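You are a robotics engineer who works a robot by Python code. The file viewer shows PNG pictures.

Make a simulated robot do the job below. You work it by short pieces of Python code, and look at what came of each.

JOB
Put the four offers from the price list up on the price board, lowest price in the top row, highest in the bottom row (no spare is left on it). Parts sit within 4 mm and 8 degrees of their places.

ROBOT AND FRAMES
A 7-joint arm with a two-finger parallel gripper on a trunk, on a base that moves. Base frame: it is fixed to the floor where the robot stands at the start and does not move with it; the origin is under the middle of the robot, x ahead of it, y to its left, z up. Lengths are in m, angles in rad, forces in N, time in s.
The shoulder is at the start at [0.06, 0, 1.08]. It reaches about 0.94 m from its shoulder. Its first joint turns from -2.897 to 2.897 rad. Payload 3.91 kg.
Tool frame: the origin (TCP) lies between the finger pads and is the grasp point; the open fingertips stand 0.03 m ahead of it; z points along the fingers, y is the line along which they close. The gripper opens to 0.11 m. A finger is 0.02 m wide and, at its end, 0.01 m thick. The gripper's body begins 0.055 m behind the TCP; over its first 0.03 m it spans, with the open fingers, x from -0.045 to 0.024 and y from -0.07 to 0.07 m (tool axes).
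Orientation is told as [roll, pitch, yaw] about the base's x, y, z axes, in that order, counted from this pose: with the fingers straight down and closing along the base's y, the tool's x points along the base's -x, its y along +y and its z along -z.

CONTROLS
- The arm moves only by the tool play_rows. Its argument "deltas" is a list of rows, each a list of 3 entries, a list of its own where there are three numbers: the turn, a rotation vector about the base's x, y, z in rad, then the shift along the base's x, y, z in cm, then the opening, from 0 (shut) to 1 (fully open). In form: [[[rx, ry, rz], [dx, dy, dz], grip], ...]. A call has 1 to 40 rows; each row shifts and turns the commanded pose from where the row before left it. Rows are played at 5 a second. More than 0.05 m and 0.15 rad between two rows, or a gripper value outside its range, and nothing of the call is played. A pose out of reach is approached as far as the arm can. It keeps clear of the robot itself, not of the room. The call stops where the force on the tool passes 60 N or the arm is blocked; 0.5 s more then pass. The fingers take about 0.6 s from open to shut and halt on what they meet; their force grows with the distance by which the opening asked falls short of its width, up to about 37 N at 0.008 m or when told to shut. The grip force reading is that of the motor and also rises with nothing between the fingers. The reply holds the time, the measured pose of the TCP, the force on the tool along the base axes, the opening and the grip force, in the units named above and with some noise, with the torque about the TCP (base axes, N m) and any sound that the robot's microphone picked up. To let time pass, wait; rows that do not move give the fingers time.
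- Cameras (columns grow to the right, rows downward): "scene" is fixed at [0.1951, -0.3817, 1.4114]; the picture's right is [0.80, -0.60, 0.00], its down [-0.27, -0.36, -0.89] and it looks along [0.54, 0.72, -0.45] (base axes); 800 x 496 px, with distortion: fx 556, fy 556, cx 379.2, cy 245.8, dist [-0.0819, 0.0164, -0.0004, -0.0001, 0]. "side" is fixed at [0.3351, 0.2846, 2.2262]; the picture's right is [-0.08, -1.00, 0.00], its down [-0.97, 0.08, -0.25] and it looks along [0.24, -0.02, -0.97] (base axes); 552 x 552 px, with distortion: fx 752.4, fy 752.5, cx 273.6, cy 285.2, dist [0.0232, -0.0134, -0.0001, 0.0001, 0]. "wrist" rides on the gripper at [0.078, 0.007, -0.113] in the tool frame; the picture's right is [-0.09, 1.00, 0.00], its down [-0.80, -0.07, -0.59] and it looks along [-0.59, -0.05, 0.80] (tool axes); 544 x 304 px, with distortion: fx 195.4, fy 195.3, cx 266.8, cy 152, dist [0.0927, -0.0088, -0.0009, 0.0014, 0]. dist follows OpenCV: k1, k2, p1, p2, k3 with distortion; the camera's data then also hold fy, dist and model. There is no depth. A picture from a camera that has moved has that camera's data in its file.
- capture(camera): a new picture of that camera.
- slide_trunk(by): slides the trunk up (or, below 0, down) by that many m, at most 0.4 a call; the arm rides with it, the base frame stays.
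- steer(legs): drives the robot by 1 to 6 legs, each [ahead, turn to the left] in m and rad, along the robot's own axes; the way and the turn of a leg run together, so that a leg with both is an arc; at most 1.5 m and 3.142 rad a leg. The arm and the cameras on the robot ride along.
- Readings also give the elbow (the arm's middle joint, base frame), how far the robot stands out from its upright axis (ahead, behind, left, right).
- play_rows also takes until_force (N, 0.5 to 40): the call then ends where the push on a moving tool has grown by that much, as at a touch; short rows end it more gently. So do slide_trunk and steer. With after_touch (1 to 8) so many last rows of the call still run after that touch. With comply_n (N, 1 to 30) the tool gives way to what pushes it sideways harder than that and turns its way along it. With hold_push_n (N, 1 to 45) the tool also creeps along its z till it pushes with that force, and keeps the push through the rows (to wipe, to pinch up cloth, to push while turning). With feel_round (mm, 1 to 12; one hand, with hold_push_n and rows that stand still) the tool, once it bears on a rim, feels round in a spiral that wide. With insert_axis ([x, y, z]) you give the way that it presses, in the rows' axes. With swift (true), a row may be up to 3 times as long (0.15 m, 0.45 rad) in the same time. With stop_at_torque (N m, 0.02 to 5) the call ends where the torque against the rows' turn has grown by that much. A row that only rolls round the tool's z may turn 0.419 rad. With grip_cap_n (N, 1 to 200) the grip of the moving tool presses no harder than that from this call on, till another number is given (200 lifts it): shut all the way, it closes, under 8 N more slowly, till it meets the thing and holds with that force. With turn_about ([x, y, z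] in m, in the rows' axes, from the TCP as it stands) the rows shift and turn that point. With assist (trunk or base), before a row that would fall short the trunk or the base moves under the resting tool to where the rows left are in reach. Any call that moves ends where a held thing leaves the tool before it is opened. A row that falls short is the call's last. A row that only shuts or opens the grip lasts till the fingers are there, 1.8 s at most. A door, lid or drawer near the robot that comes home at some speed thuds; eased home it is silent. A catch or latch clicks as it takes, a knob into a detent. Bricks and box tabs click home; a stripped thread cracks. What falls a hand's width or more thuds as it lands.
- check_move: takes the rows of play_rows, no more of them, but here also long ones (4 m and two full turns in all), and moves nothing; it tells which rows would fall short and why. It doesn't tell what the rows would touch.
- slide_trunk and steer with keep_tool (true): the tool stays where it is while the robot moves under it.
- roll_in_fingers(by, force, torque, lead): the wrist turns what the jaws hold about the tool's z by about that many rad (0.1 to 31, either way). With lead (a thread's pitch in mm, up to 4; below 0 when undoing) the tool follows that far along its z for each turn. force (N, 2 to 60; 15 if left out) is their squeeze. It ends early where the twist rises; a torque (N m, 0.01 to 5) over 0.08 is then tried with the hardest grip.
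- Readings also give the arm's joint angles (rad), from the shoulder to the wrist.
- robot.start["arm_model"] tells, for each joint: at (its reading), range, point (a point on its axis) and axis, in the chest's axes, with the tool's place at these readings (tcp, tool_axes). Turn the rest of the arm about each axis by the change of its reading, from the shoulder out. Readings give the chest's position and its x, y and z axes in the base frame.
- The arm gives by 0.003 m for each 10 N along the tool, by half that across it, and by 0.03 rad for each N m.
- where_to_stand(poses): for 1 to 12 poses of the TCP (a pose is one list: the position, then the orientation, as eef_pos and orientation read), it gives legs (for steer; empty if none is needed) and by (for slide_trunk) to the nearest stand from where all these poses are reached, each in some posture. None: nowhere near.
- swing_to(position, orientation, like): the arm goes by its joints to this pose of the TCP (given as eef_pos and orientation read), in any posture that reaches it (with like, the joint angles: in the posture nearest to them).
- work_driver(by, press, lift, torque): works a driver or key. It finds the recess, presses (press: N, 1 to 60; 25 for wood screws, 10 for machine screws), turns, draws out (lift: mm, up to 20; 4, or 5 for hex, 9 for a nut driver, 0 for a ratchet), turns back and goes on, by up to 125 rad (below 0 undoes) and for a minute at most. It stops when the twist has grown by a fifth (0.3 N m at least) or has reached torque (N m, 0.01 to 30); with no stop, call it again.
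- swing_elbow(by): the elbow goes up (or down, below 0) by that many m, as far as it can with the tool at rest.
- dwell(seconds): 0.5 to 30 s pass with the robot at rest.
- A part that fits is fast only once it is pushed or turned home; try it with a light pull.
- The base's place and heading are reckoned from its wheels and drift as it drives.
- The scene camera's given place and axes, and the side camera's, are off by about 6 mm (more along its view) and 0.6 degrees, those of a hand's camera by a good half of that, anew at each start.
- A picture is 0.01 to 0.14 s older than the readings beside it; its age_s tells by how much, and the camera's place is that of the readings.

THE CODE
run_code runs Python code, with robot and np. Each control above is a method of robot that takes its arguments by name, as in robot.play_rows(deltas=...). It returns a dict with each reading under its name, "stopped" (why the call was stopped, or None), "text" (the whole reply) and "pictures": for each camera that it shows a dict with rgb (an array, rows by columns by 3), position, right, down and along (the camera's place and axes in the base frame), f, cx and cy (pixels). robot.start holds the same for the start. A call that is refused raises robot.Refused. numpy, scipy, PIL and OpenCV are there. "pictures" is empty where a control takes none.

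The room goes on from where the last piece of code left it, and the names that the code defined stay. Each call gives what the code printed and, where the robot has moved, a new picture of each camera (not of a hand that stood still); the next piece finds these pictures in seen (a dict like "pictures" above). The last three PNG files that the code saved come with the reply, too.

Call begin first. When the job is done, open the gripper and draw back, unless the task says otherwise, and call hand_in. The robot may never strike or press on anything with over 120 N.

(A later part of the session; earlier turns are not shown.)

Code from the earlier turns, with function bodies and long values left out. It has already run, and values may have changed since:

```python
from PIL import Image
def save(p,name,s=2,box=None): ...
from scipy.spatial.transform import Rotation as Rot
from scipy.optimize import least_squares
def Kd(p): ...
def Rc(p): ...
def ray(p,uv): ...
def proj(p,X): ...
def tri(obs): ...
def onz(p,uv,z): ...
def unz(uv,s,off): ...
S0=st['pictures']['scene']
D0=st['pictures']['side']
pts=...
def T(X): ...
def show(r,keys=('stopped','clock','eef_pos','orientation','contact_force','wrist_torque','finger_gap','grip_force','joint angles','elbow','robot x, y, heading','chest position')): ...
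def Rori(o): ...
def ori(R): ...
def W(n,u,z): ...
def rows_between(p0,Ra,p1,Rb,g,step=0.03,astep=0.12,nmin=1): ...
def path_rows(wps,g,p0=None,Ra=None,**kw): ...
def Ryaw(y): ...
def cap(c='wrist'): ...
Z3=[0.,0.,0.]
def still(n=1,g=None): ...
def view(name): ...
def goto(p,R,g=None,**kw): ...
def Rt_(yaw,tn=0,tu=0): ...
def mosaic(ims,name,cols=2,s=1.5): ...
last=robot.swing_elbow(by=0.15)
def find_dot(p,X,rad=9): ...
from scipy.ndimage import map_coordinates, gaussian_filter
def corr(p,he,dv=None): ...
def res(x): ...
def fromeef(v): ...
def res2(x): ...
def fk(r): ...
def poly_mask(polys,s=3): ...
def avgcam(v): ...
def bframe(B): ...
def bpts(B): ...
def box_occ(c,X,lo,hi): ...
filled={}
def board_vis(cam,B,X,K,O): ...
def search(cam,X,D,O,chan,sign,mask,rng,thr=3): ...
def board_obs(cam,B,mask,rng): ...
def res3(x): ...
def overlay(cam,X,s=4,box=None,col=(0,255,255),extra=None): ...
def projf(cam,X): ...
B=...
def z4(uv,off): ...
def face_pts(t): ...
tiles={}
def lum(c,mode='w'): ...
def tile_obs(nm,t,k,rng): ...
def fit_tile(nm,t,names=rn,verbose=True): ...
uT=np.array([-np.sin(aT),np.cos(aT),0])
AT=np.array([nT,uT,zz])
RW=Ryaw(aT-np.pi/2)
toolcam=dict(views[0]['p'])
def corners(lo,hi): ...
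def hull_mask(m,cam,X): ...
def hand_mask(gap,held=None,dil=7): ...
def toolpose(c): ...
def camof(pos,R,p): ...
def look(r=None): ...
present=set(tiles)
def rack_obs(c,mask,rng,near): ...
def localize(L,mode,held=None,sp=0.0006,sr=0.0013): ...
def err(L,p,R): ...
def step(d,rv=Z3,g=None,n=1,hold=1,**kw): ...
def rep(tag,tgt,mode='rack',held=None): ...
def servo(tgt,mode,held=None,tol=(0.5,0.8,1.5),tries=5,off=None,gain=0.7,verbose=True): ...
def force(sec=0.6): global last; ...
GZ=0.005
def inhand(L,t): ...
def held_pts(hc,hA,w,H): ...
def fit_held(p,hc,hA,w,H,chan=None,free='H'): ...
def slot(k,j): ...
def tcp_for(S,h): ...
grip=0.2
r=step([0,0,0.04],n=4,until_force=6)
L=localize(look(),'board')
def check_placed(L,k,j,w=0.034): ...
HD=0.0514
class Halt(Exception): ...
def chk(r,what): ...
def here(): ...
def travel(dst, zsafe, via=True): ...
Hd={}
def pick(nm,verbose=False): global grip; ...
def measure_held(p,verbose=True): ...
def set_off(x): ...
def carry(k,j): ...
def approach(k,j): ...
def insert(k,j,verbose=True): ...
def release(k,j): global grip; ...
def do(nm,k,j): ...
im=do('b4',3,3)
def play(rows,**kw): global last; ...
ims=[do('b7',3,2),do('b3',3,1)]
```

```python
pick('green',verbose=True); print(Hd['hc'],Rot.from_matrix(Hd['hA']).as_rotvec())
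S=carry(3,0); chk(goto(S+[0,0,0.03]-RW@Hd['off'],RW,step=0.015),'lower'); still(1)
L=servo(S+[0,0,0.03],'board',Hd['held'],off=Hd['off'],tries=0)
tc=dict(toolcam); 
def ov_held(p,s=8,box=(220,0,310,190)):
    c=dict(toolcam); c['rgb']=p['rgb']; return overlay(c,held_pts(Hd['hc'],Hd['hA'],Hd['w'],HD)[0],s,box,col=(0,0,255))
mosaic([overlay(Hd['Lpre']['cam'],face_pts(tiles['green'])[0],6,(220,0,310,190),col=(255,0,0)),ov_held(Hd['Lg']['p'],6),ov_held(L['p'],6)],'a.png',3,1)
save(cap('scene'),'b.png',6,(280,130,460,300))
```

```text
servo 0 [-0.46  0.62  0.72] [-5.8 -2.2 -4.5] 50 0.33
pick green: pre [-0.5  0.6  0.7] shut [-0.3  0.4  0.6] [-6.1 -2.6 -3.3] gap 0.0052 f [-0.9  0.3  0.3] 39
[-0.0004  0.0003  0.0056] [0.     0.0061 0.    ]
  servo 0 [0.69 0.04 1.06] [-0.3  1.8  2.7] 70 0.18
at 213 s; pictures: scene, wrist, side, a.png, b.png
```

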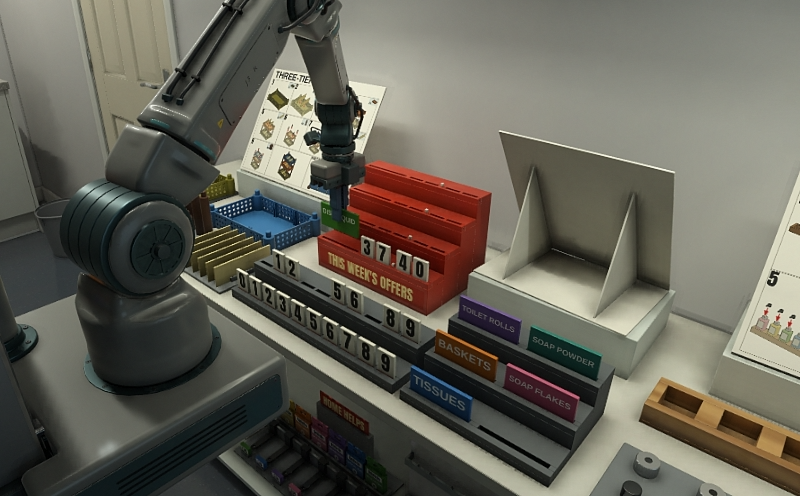

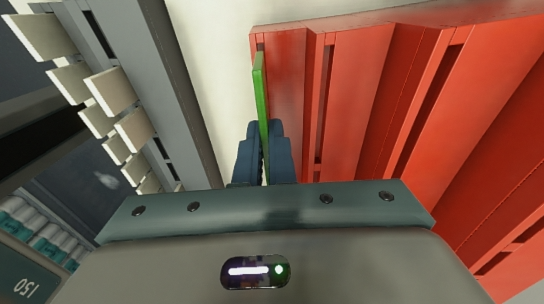

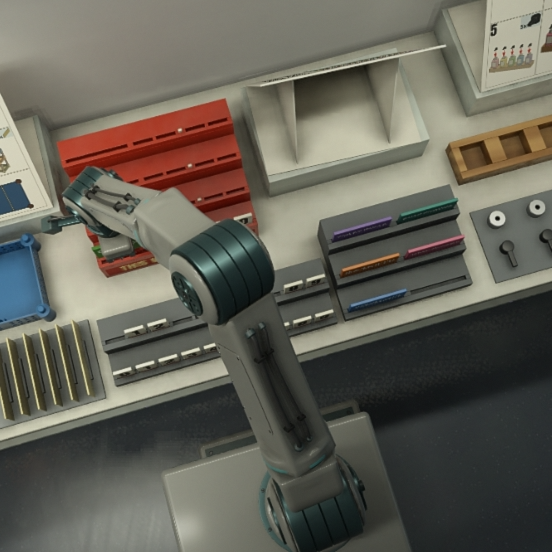

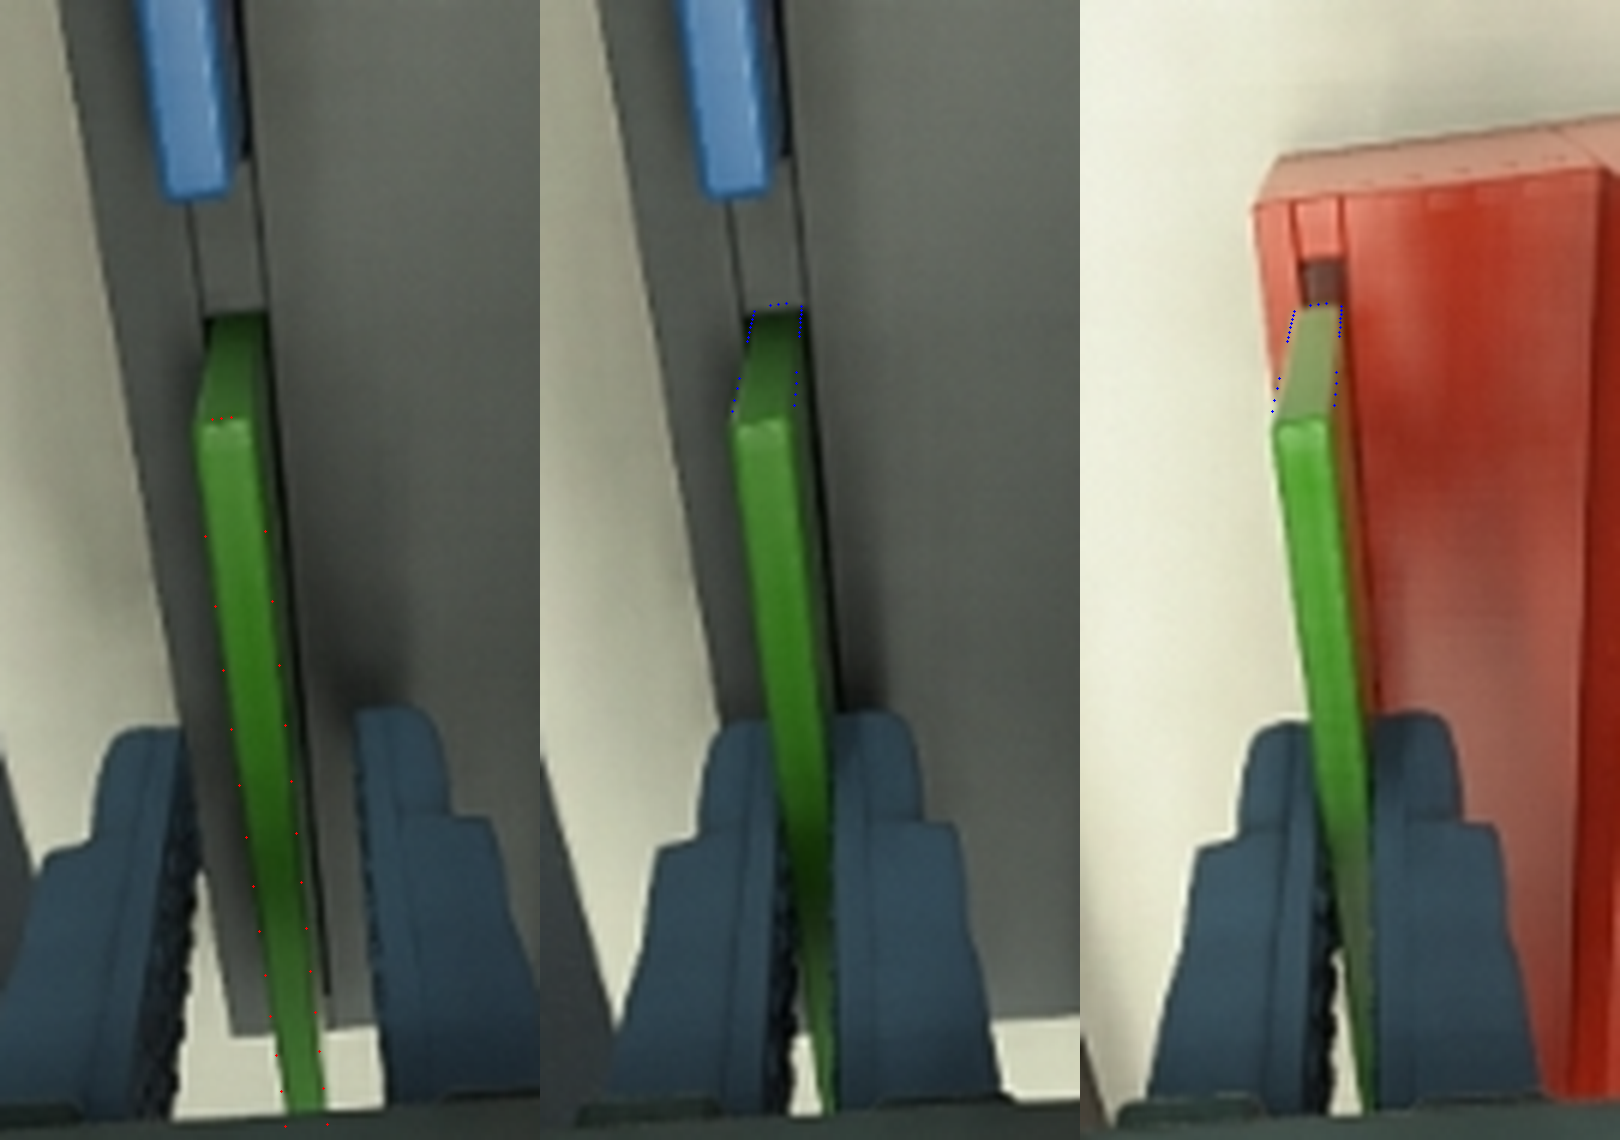

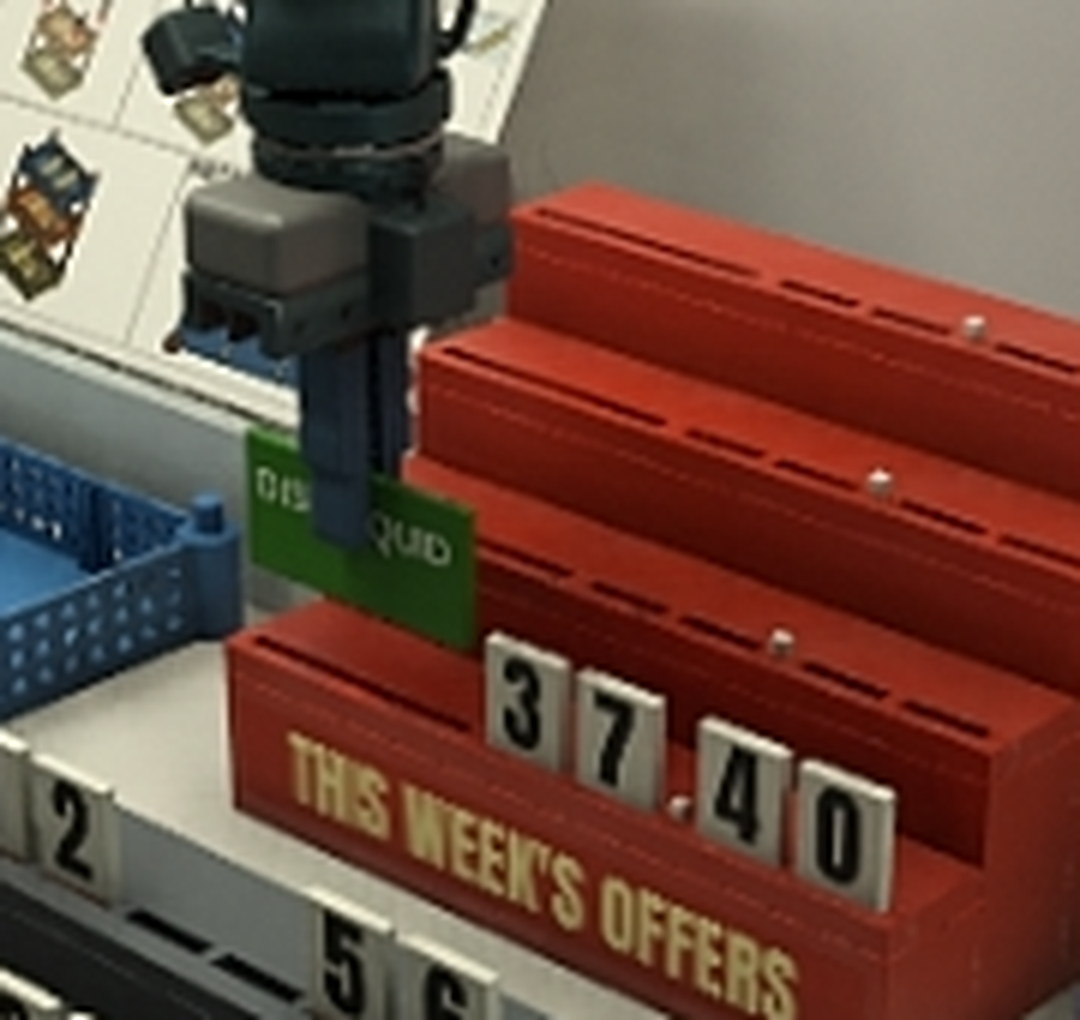

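```python
def fit_held_c(p,hc,hA,w,H):
    c=dict(toolcam); im=np.stack([gaussian_filter(p['rgb'][...,i].astype(float),0.5) for i in range(3)],-1); x=np.zeros(2)
    def mk(x): return held_pts(hc+np.array([x[1],x[0],0]),hA,w,H)
    for rng in(2.0,1.3):
        X,D,O,K=mk(x); uv=projf(c,X); t=projf(c,X+D*0.001)-uv; t/=np.linalg.norm(t,axis=1)[:,None]; nr=np.c_[-t[:,1],t[:,0]]
        ss=np.arange(-rng-.5,rng+.51,0.1); pp=uv[:,None]+ss[None,:,None]*nr[:,None]
        prof=np.stack([map_coordinates(im[...,i],[pp[...,1],pp[...,0]],order=3) for i in range(3)],-1)
        g=np.linalg.norm(prof[:,10:]-prof[:,:-10],axis=2); i=g.argmax(1); ok=(i>0)&(i<g.shape[1]-1)&(g.max(1)>8); q=uv+ss[5:-5][i][:,None]*nr
        def rs(x):
            e=np.sum((projf(c,mk(x)[0])-q)*nr,1)[ok]/0.4; return np.r_[np.sign(e)*np.sqrt(np.log1p(e*e)),x/0.01]
        x=least_squares(rs,x,x_scale=0.001).x
    return x,[int(ok[K==k].sum()) for k in range(3)]
def measure_held(p,verbose=True):
    w=Hd['w']
    if w<0.05: x,n_,e=fit_held(p,Hd['hc'],Hd['hA'],w,HD,free='x')
    else: x,n_=fit_held_c(p,Hd['hc'],Hd['hA'],w,HD)
    if verbose: print('  held dy,dx mm',np.round(x*1000,2),n_)
    return x,n_
def fix_yaw(S,h,tol=3.0):
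    for i in range(4):
        L=servo(S+[0,0,h],'board',Hd['held'],off=Hd['off'],tries=0,verbose=False)
        print('  yaw',np.round(L['er'],1),np.round(L['e'],2))
        if abs(L['er'][2])<tol: return L
        step(Z3,[0,0,-L['er'][2]/1000*0.8])
    return L
measure_held(L['p'])
approach(3,0); fix_yaw(S,0.012)
insert(3,0)
Image.fromarray(ov_held(Hd['L']['p'],8,(220,10,320,130))).save('a.png')
save(cap('scene'),'b.png',6,(280,130,460,300))
```

```text
held dy,dx mm [-0.25 -0.24] [16, 3, 8]
  held dy,dx mm [-0.26 -0.24] [15, 3, 8]
  held dy,dx mm [-0.29 -0.31] [16, 3, 7]
  yaw [-0.5  1.6  2.1] [ 1.1  -0.3  -0.19]
  try 0: aim [ 0.07 -0.26  0.8 ] -> at [ -0.24  -0.49 -11.25] [-0.6  1.6  0.9] f [-0.2  0.5  0.7] stop
at 220 s; pictures: scene, wrist, side, a.png, b.png
```

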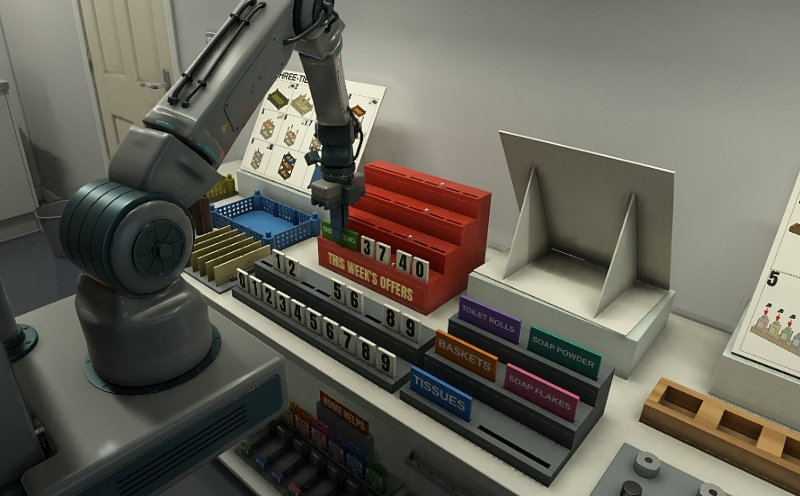

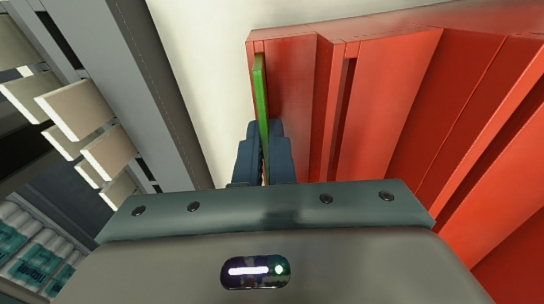

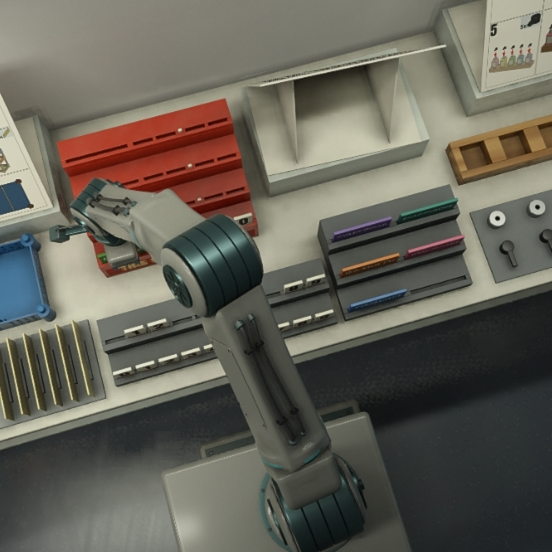

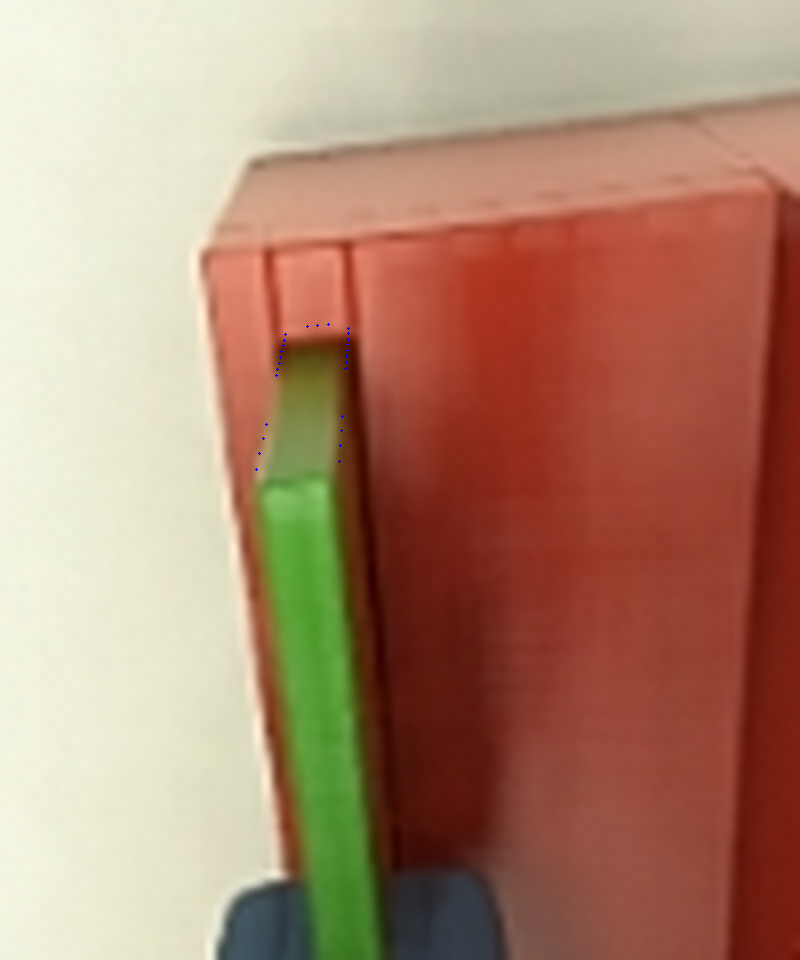

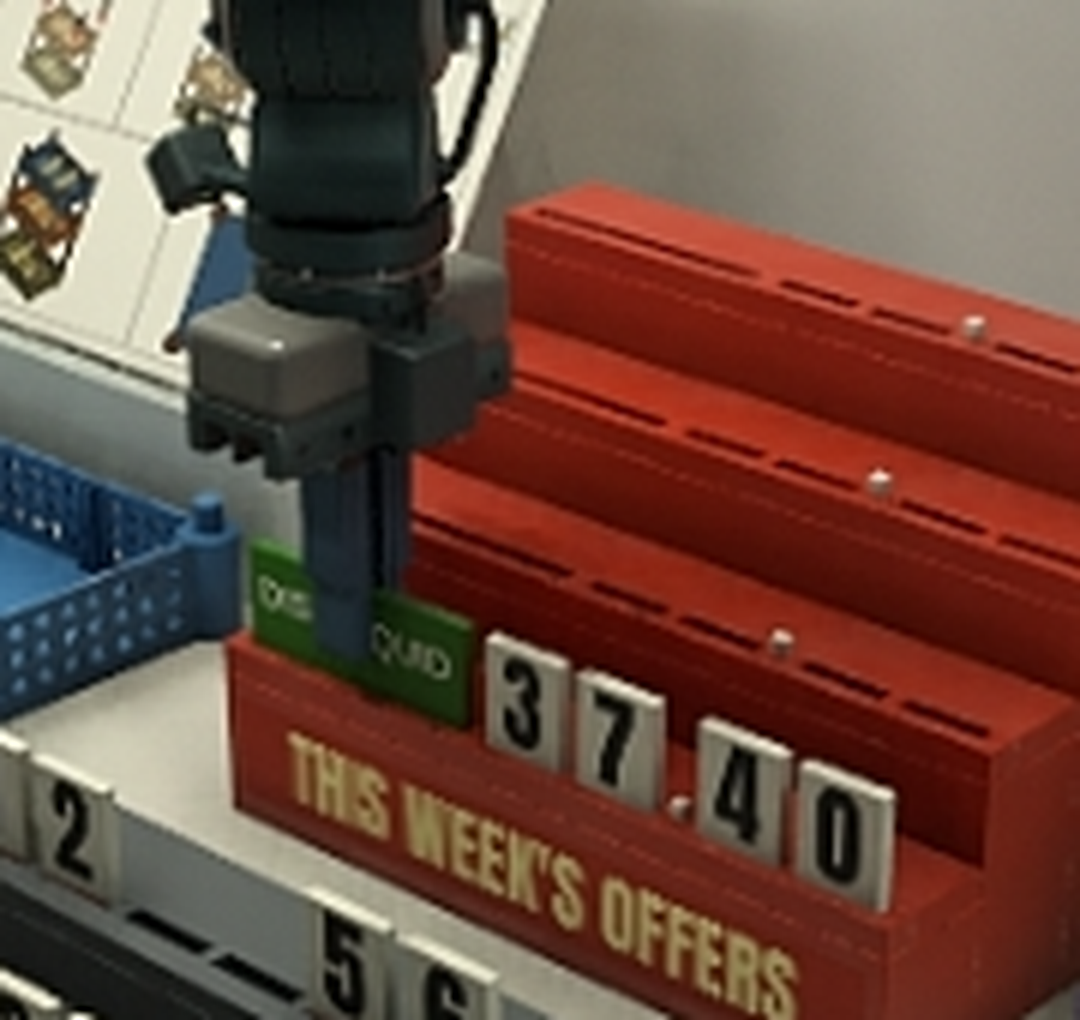

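```python
im=release(3,0)
fsave=dict(filled); filled.clear()
def fixcam(p):
    # start from dots, refine on edges
    o,A=bframe(B); x=np.zeros(6)
    def mk(x):
        q=dict(p); R=Rot.from_rotvec(x[3:]).as_matrix()@Rc(p); q.update(position=p['position']+x[:3],right=R[:,0],down=R[:,1],along=R[:,2]); return q
    ix=0 if p is S0 else 1; offs=(220,120) if ix==0 else (30,20)
    Xd=np.array([o+np.array([-k*B[4],0,-k*B[5]+0.0045])@A for k in range(4)]); ud=np.array([unz(pts[f'dot{k+1}'][ix],3,offs) for k in range(4)])
    Xe=np.array([W(tiles['f0'][0],tiles['f0'][1]+.017,.8806),W(tiles['f9'][0],tiles['f9'][1]-.017,.8806),W(tiles['green'][0],tiles['green'][1]-.054,.8808),W(tiles['purple'][0],tiles['purple'][1]+.054,.9508)])
    ue=np.array([unz(pts[k][ix],3,offs) for k in('d0f_tl','d9f_tr','green_tr','purple_tl')])
    Xa=np.vstack([Xd,Xe]);ua=np.vstack([ud,ue])
    s=least_squares(lambda x:np.r_[((projf(mk(x),Xa)-ua)/0.7).ravel(),x[:3]/0.012,x[3:]/0.015],x,x_scale=0.001); print(s.x,np.round(s.fun[:16]*0.7,1))
    return mk(s.x)
SC=fixcam(S0); DC=fixcam(D0); filled.update(fsave)
for k in('stand_tl','stand_tr','box_tfl'):
    a,b=pts[k]; X,e=tri([(SC,unz(a,3,(220,120))),(DC,unz(b,3,(30,20)))]); print(k,AT@X,np.round(e,4))
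# left card: right edge seen in scene and in side
sc=cap('scene')
X,e=tri([(SC,(343.5,206.5)),(DC,(51.5,206.0))]); print('left card foot right',AT@X,e)
o,v=ray(SC,(386.3,87)); ur=(AT@X)[1]; s_=(ur-o@uT)/(v@uT); print('left card top right',AT@(o+s_*v))
print('slots',AT@slot(0,0),AT@slot(0,4))
mosaic([im],'a.png',1,1); save(sc,'b.png',4,(230,50,530,330))
```

```text
[-0.0018 -0.0032  0.001  -0.0018 -0.0087  0.0091] [-0.3  0.1 -0.3  0.3 -0.2  0.2 -0.2 -0.1  0.5 -0.4  0.1  1.  -0.1  0.3  0.3 -1.5]
[ 0.0044  0.003  -0.0037 -0.0027 -0.0019  0.0039] [ 0.2  0.2  0.1 -0.   0.1  0.2  0.2 -0.  -0.4 -0.1  0.1 -0.1  0.2 -0.3 -0.5  0.1]
stand_tl [0.9645 0.0623 1.1633] [0.0003 0.0003]
stand_tr [ 0.9498 -0.2379  1.1632] [0.0006 0.0006]
box_tfl [0.9112 0.0659 0.8967] [0.0004 0.0004]
left card foot right [0.975  0.4658 0.9036] [np.float64(0.0008499820966179933), np.float64(0.0008499820966179659)]
left card top right [1.1269 0.4658 1.1656]
slots [0.9984 0.3497 1.0156] [0.9983 0.1331 1.0156]
at 224 s; pictures: scene, wrist, side, a.png, b.png
```

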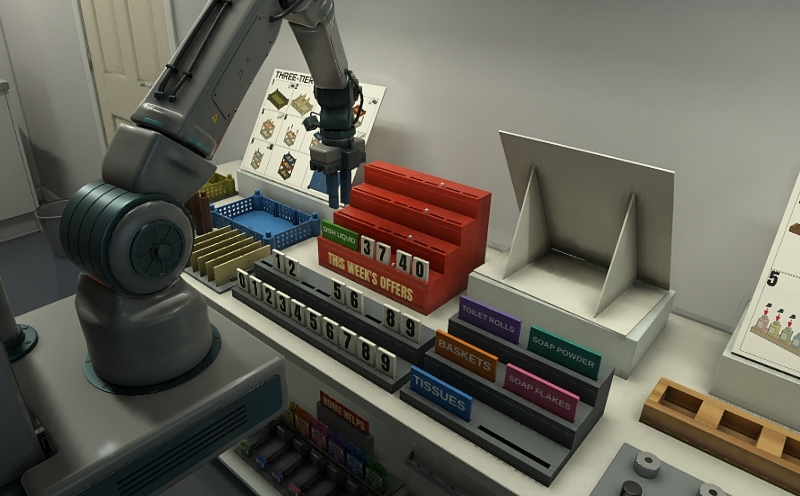

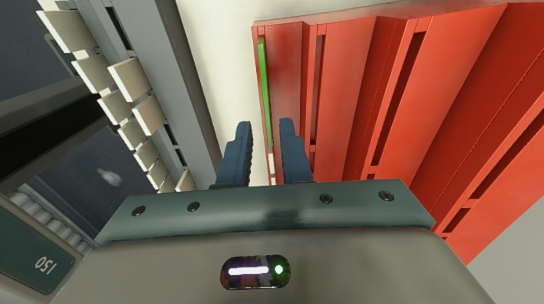

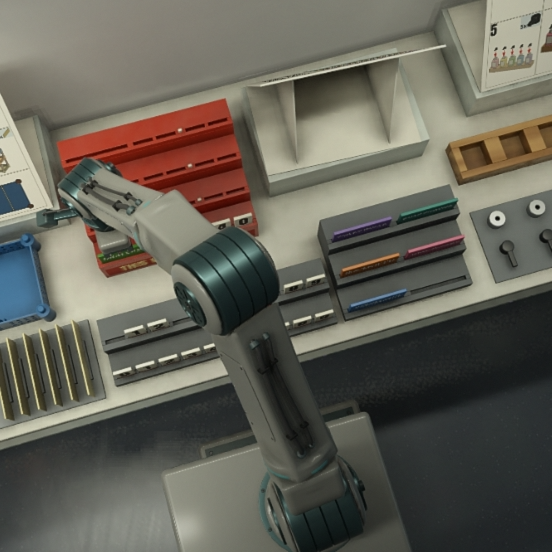

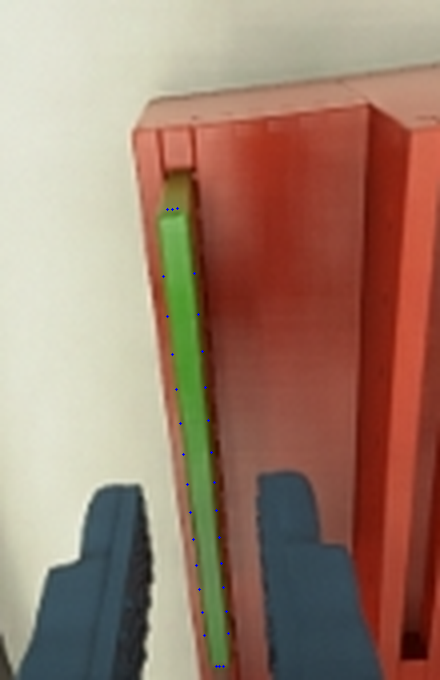

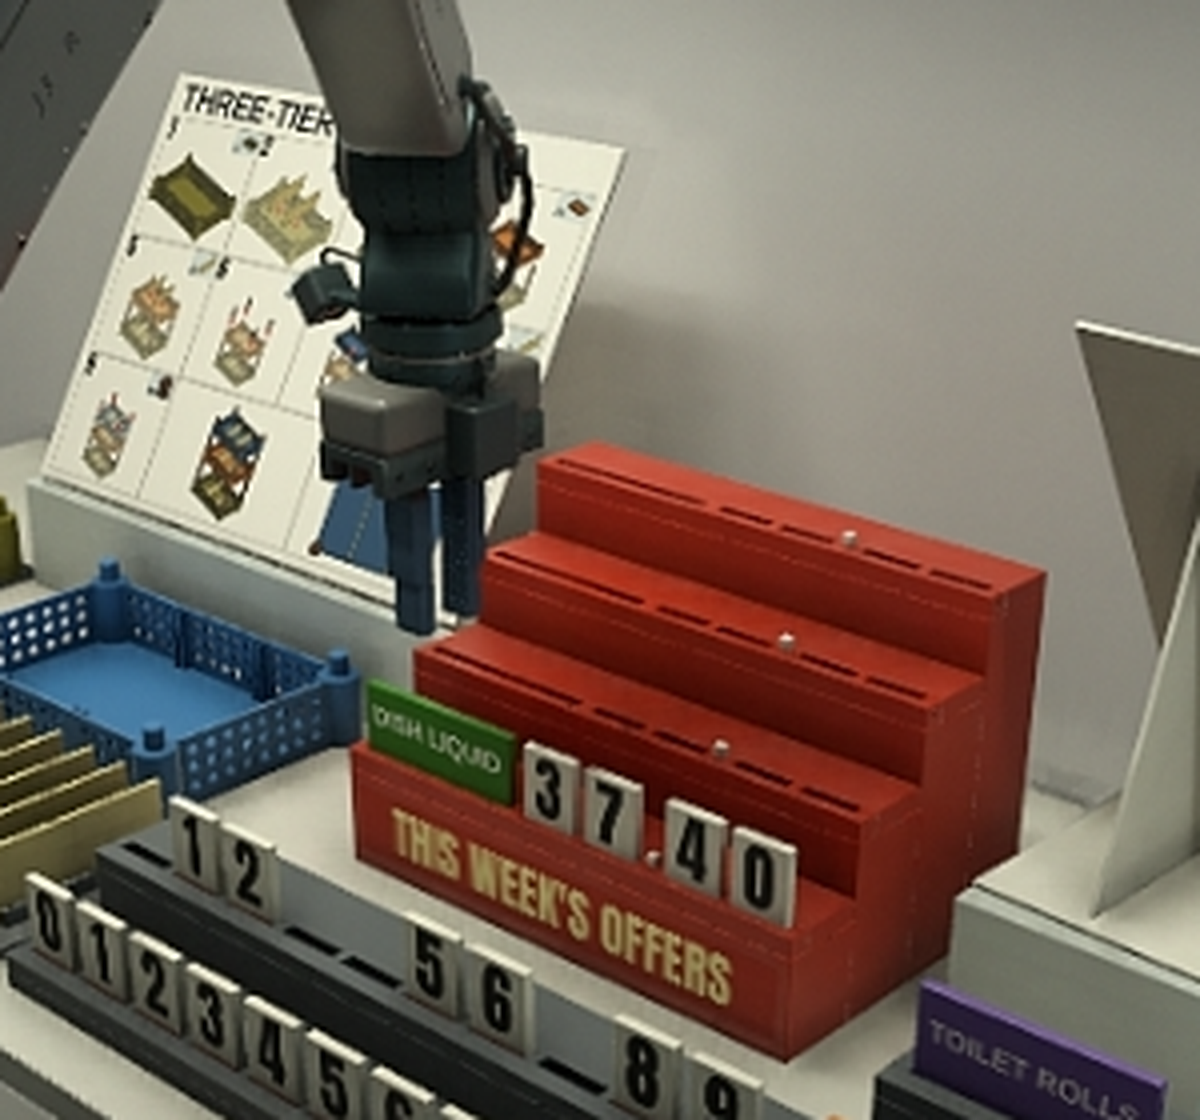

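```python
ims=[]
pick('b8'); carry(2,4); approach(2,4); insert(2,4)
s1=cap('scene'); d1=cap('side')
ims.append(release(2,4))
ims.append(do('b6',2,3))
mosaic(ims,'a.png',2,1); save(s1,'b.png',4,(330,30,600,330)); save(d1,'c.png',5,(150,60,330,260))
```

```text
pick b8: pre [-0.6 -0.3  0.8] shut [-1.  -1.   0.9] [1.4 0.3 1.3] gap 0.0051 f [-1.1 -0.3  0.3] 78
  held dy,dx mm [-0.37 -1.02] [16, 3, 6]
  held dy,dx mm [-0.34 -1.  ] [16, 3, 8]
  try 0: aim [0.16 0.14 0.8 ] -> at [ -0.29  -0.15 -11.73] [-0.1  1.6 -7.6] f [-0.6  0.5  0. ] stop
pick b6: pre [-0.2 -0.   0.3] shut [-0.5  0.1  0. ] [-5.2  4.5  3.1] gap 0.0051 f [-0.1 -0.3 -0.2] 89
  held dy,dx mm [-0.18 -0.18] [16, 3, 8]
  held dy,dx mm [-0.22 -0.14] [16, 3, 8]
  try 0: aim [ 0.09 -0.07 -0.2 ] -> at [  0.23   0.41 -11.62] [ 0.4  2.  -2.9] f [-0.9 -1.4  0.2] stop
at 275 s; pictures: scene, wrist, side, a.png, b.png, c.png
```

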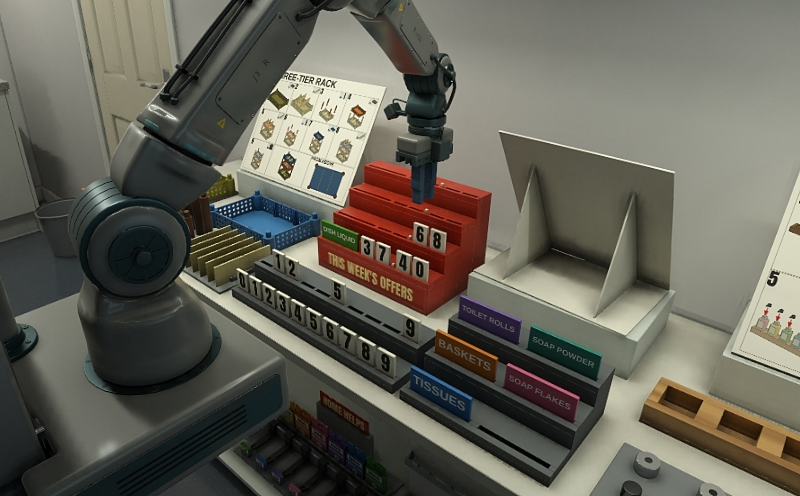

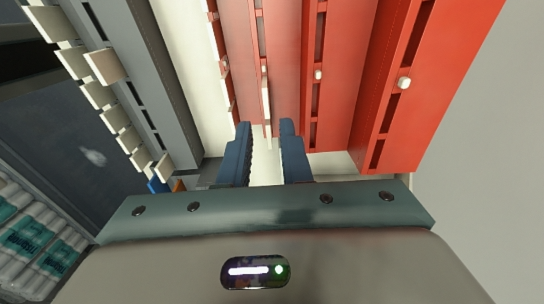

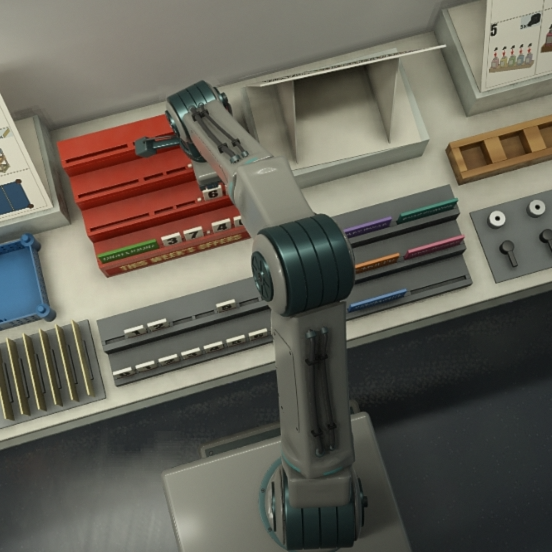

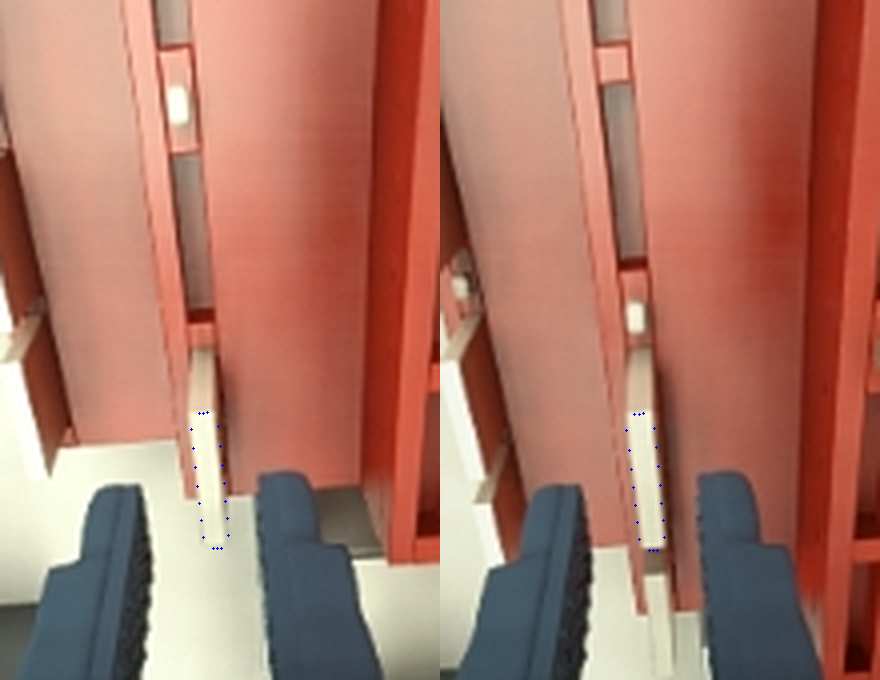

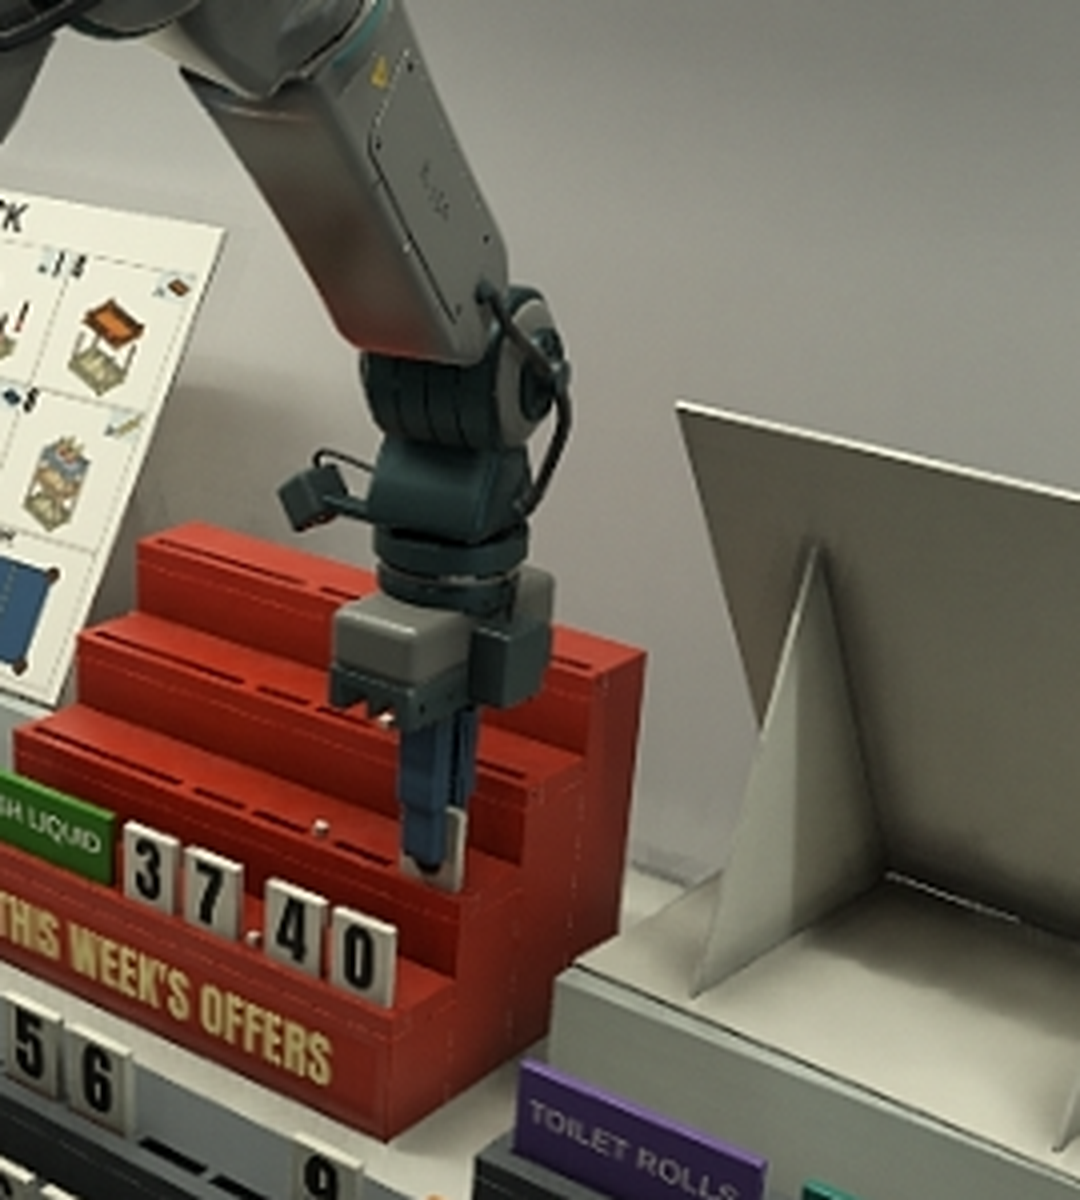

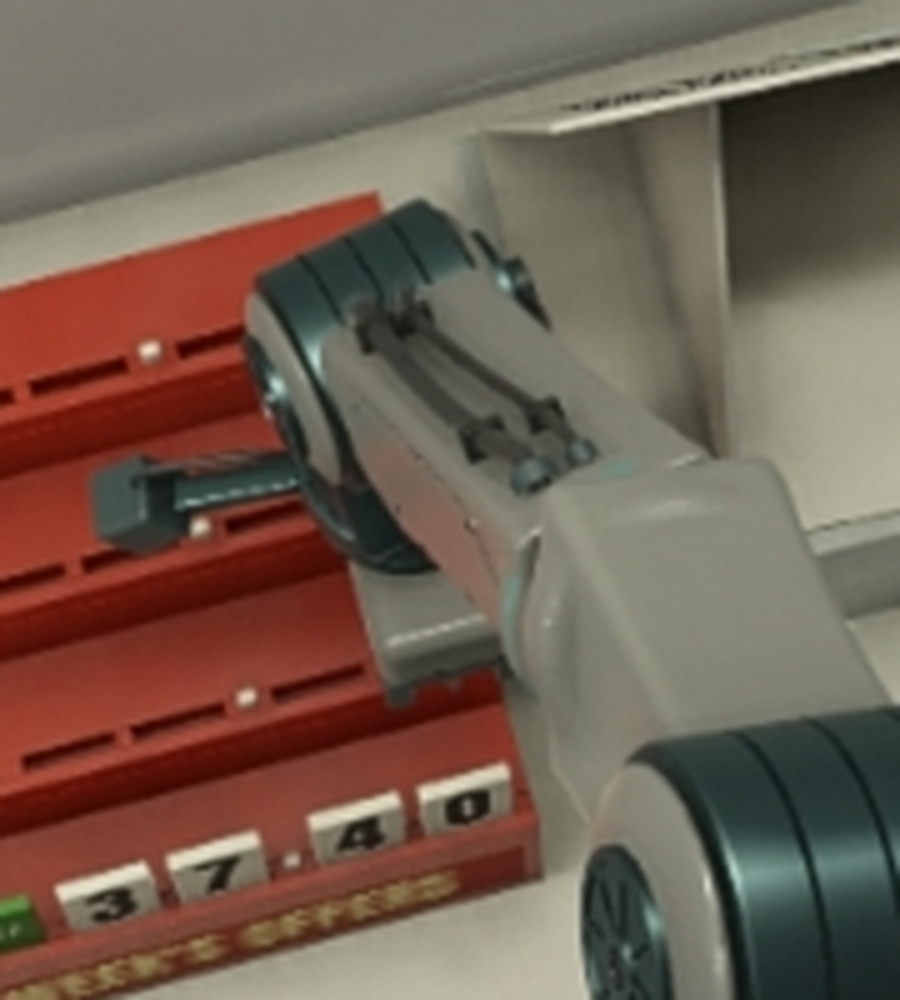

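```python
ims=[do('f4',2,2),do('b2',2,1)]
mosaic(ims,'a.png',2,1); save(cap('scene'),'b.png',4,(220,120,520,390))
```

```text
pick f4: pre [-0.2 -0.4  0.9] shut [-0.3 -0.3  0.6] [-0.1  1.9 -2.8] gap 0.0052 f [ 0.6 -0.9  0.5] 35
  held dy,dx mm [-0.29 -0.29] [16, 3, 8]
  held dy,dx mm [-0.42 -0.26] [16, 3, 8]
  try 0: aim [ 0.18 -0.23  0.21] -> at [ -0.36  -0.07 -11.74] [ 0.8  2.1 -2.4] f [0.3 0.3 0.2] stop
pick b2: pre [0.6 0.2 1.1] shut [ 0.9 -0.2  0.8] [ 3.  -1.6 -5.7] gap 0.0053 f [-0.9 -0.2  1. ] 86
  held dy,dx mm [-0.37 -0.2 ] [16, 3, 8]
  held dy,dx mm [-0.42 -0.24] [16, 3, 8]
  try 0: aim [-0.22  0.09  0.24] -> at [ -0.44   0.26 -11.77] [-1.6  3.  -6.2] f [-0.6 -1.3  0.1] stop
at 328 s; pictures: scene, wrist, side, a.png, b.png
```

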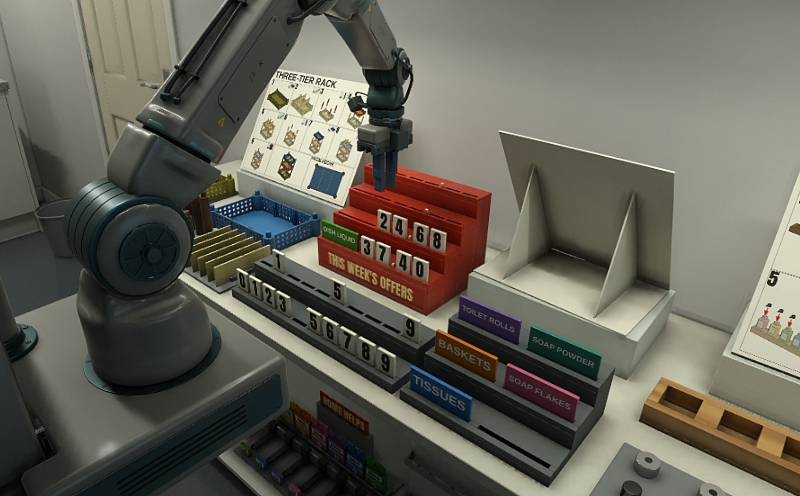

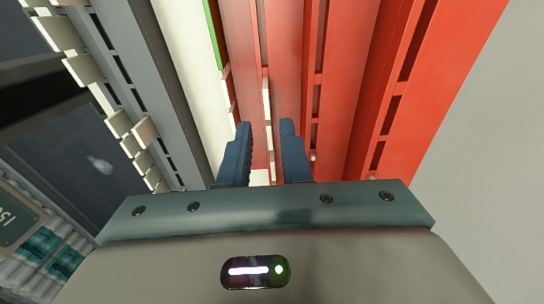

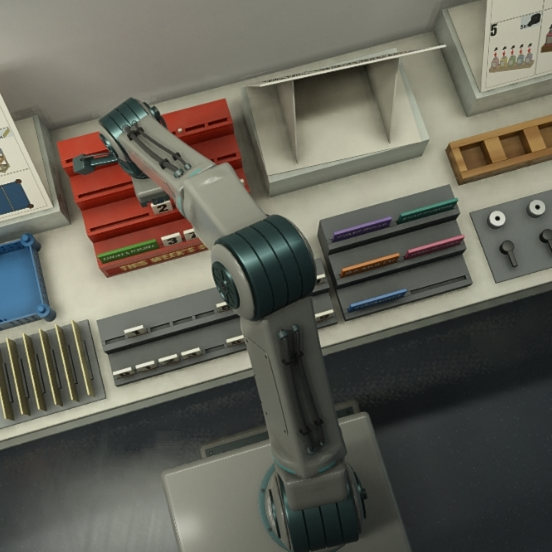

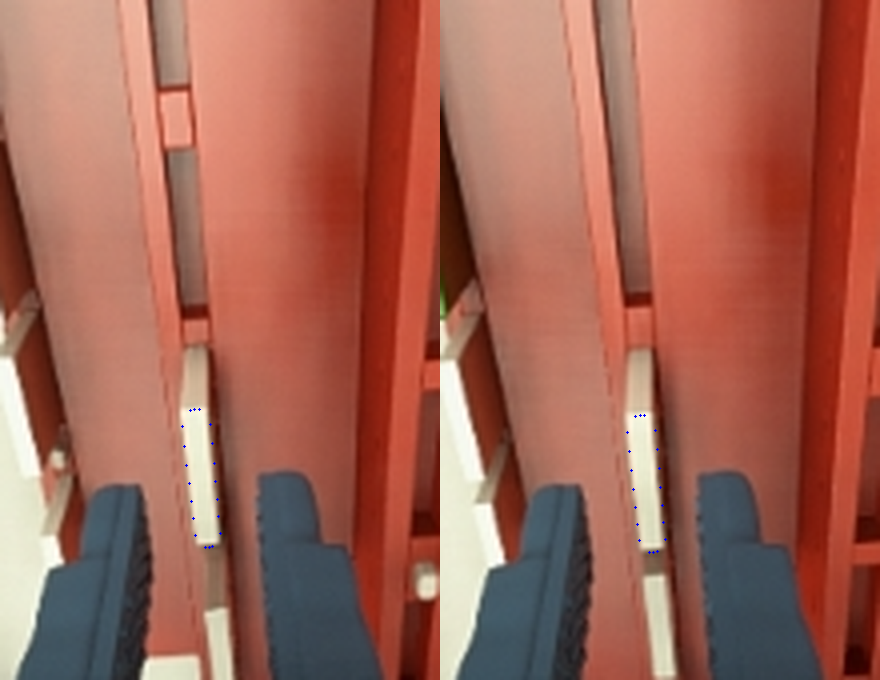

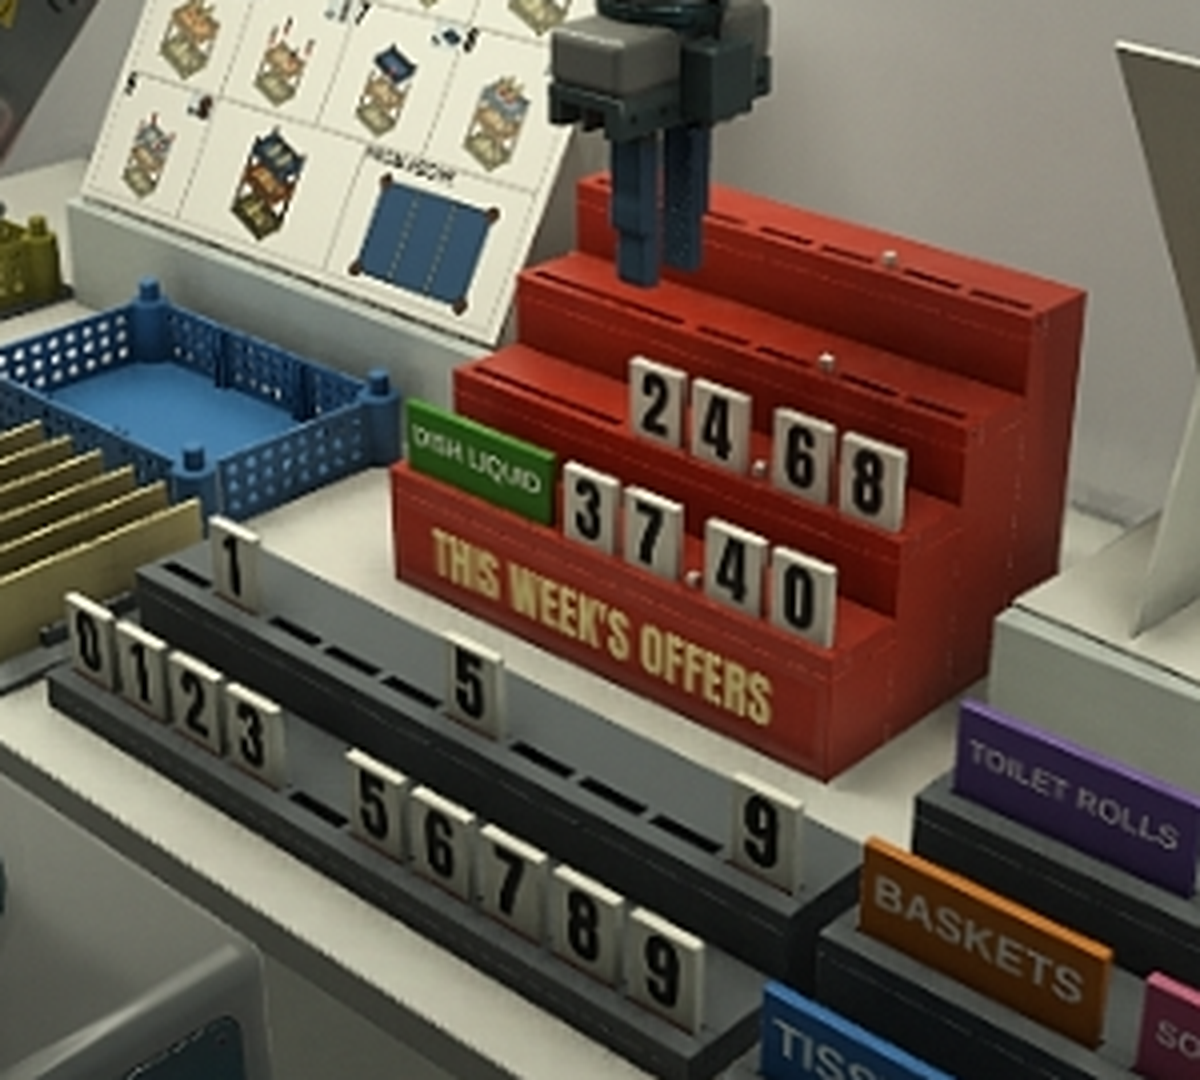

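```python
def do_plate(nm,k):
    pick(nm); S=carry(k,0); approach(k,0); fix_yaw(S,0.012); insert(k,0); return release(k,0)
im=do_plate('purple',2)
mosaic([im],'a.png',1,1); save(cap('scene'),'b.png',5,(300,140,510,330))
```

```text
pick purple: pre [-0.4 -0.2 -0.1] shut [0.6 0.2 0.9] [ 4.5 -3.4  1.6] gap 0.0051 f [-0.2  0.9 -0.7] 51
  held dy,dx mm [-0.31 -0.57] [16, 3, 8]
  held dy,dx mm [-0.44 -0.57] [16, 3, 8]
  yaw [-1.   0.9  2.5] [ 0.91 -0.73 -0.74]
  try 0: aim [ 0.   -0.11  0.41] -> at [ -0.18  -0.34 -11.49] [-0.9  0.9  1.8] f [0.6 0.2 1.6] stop
at 358 s; pictures: scene, wrist, side, a.png, b.png
```

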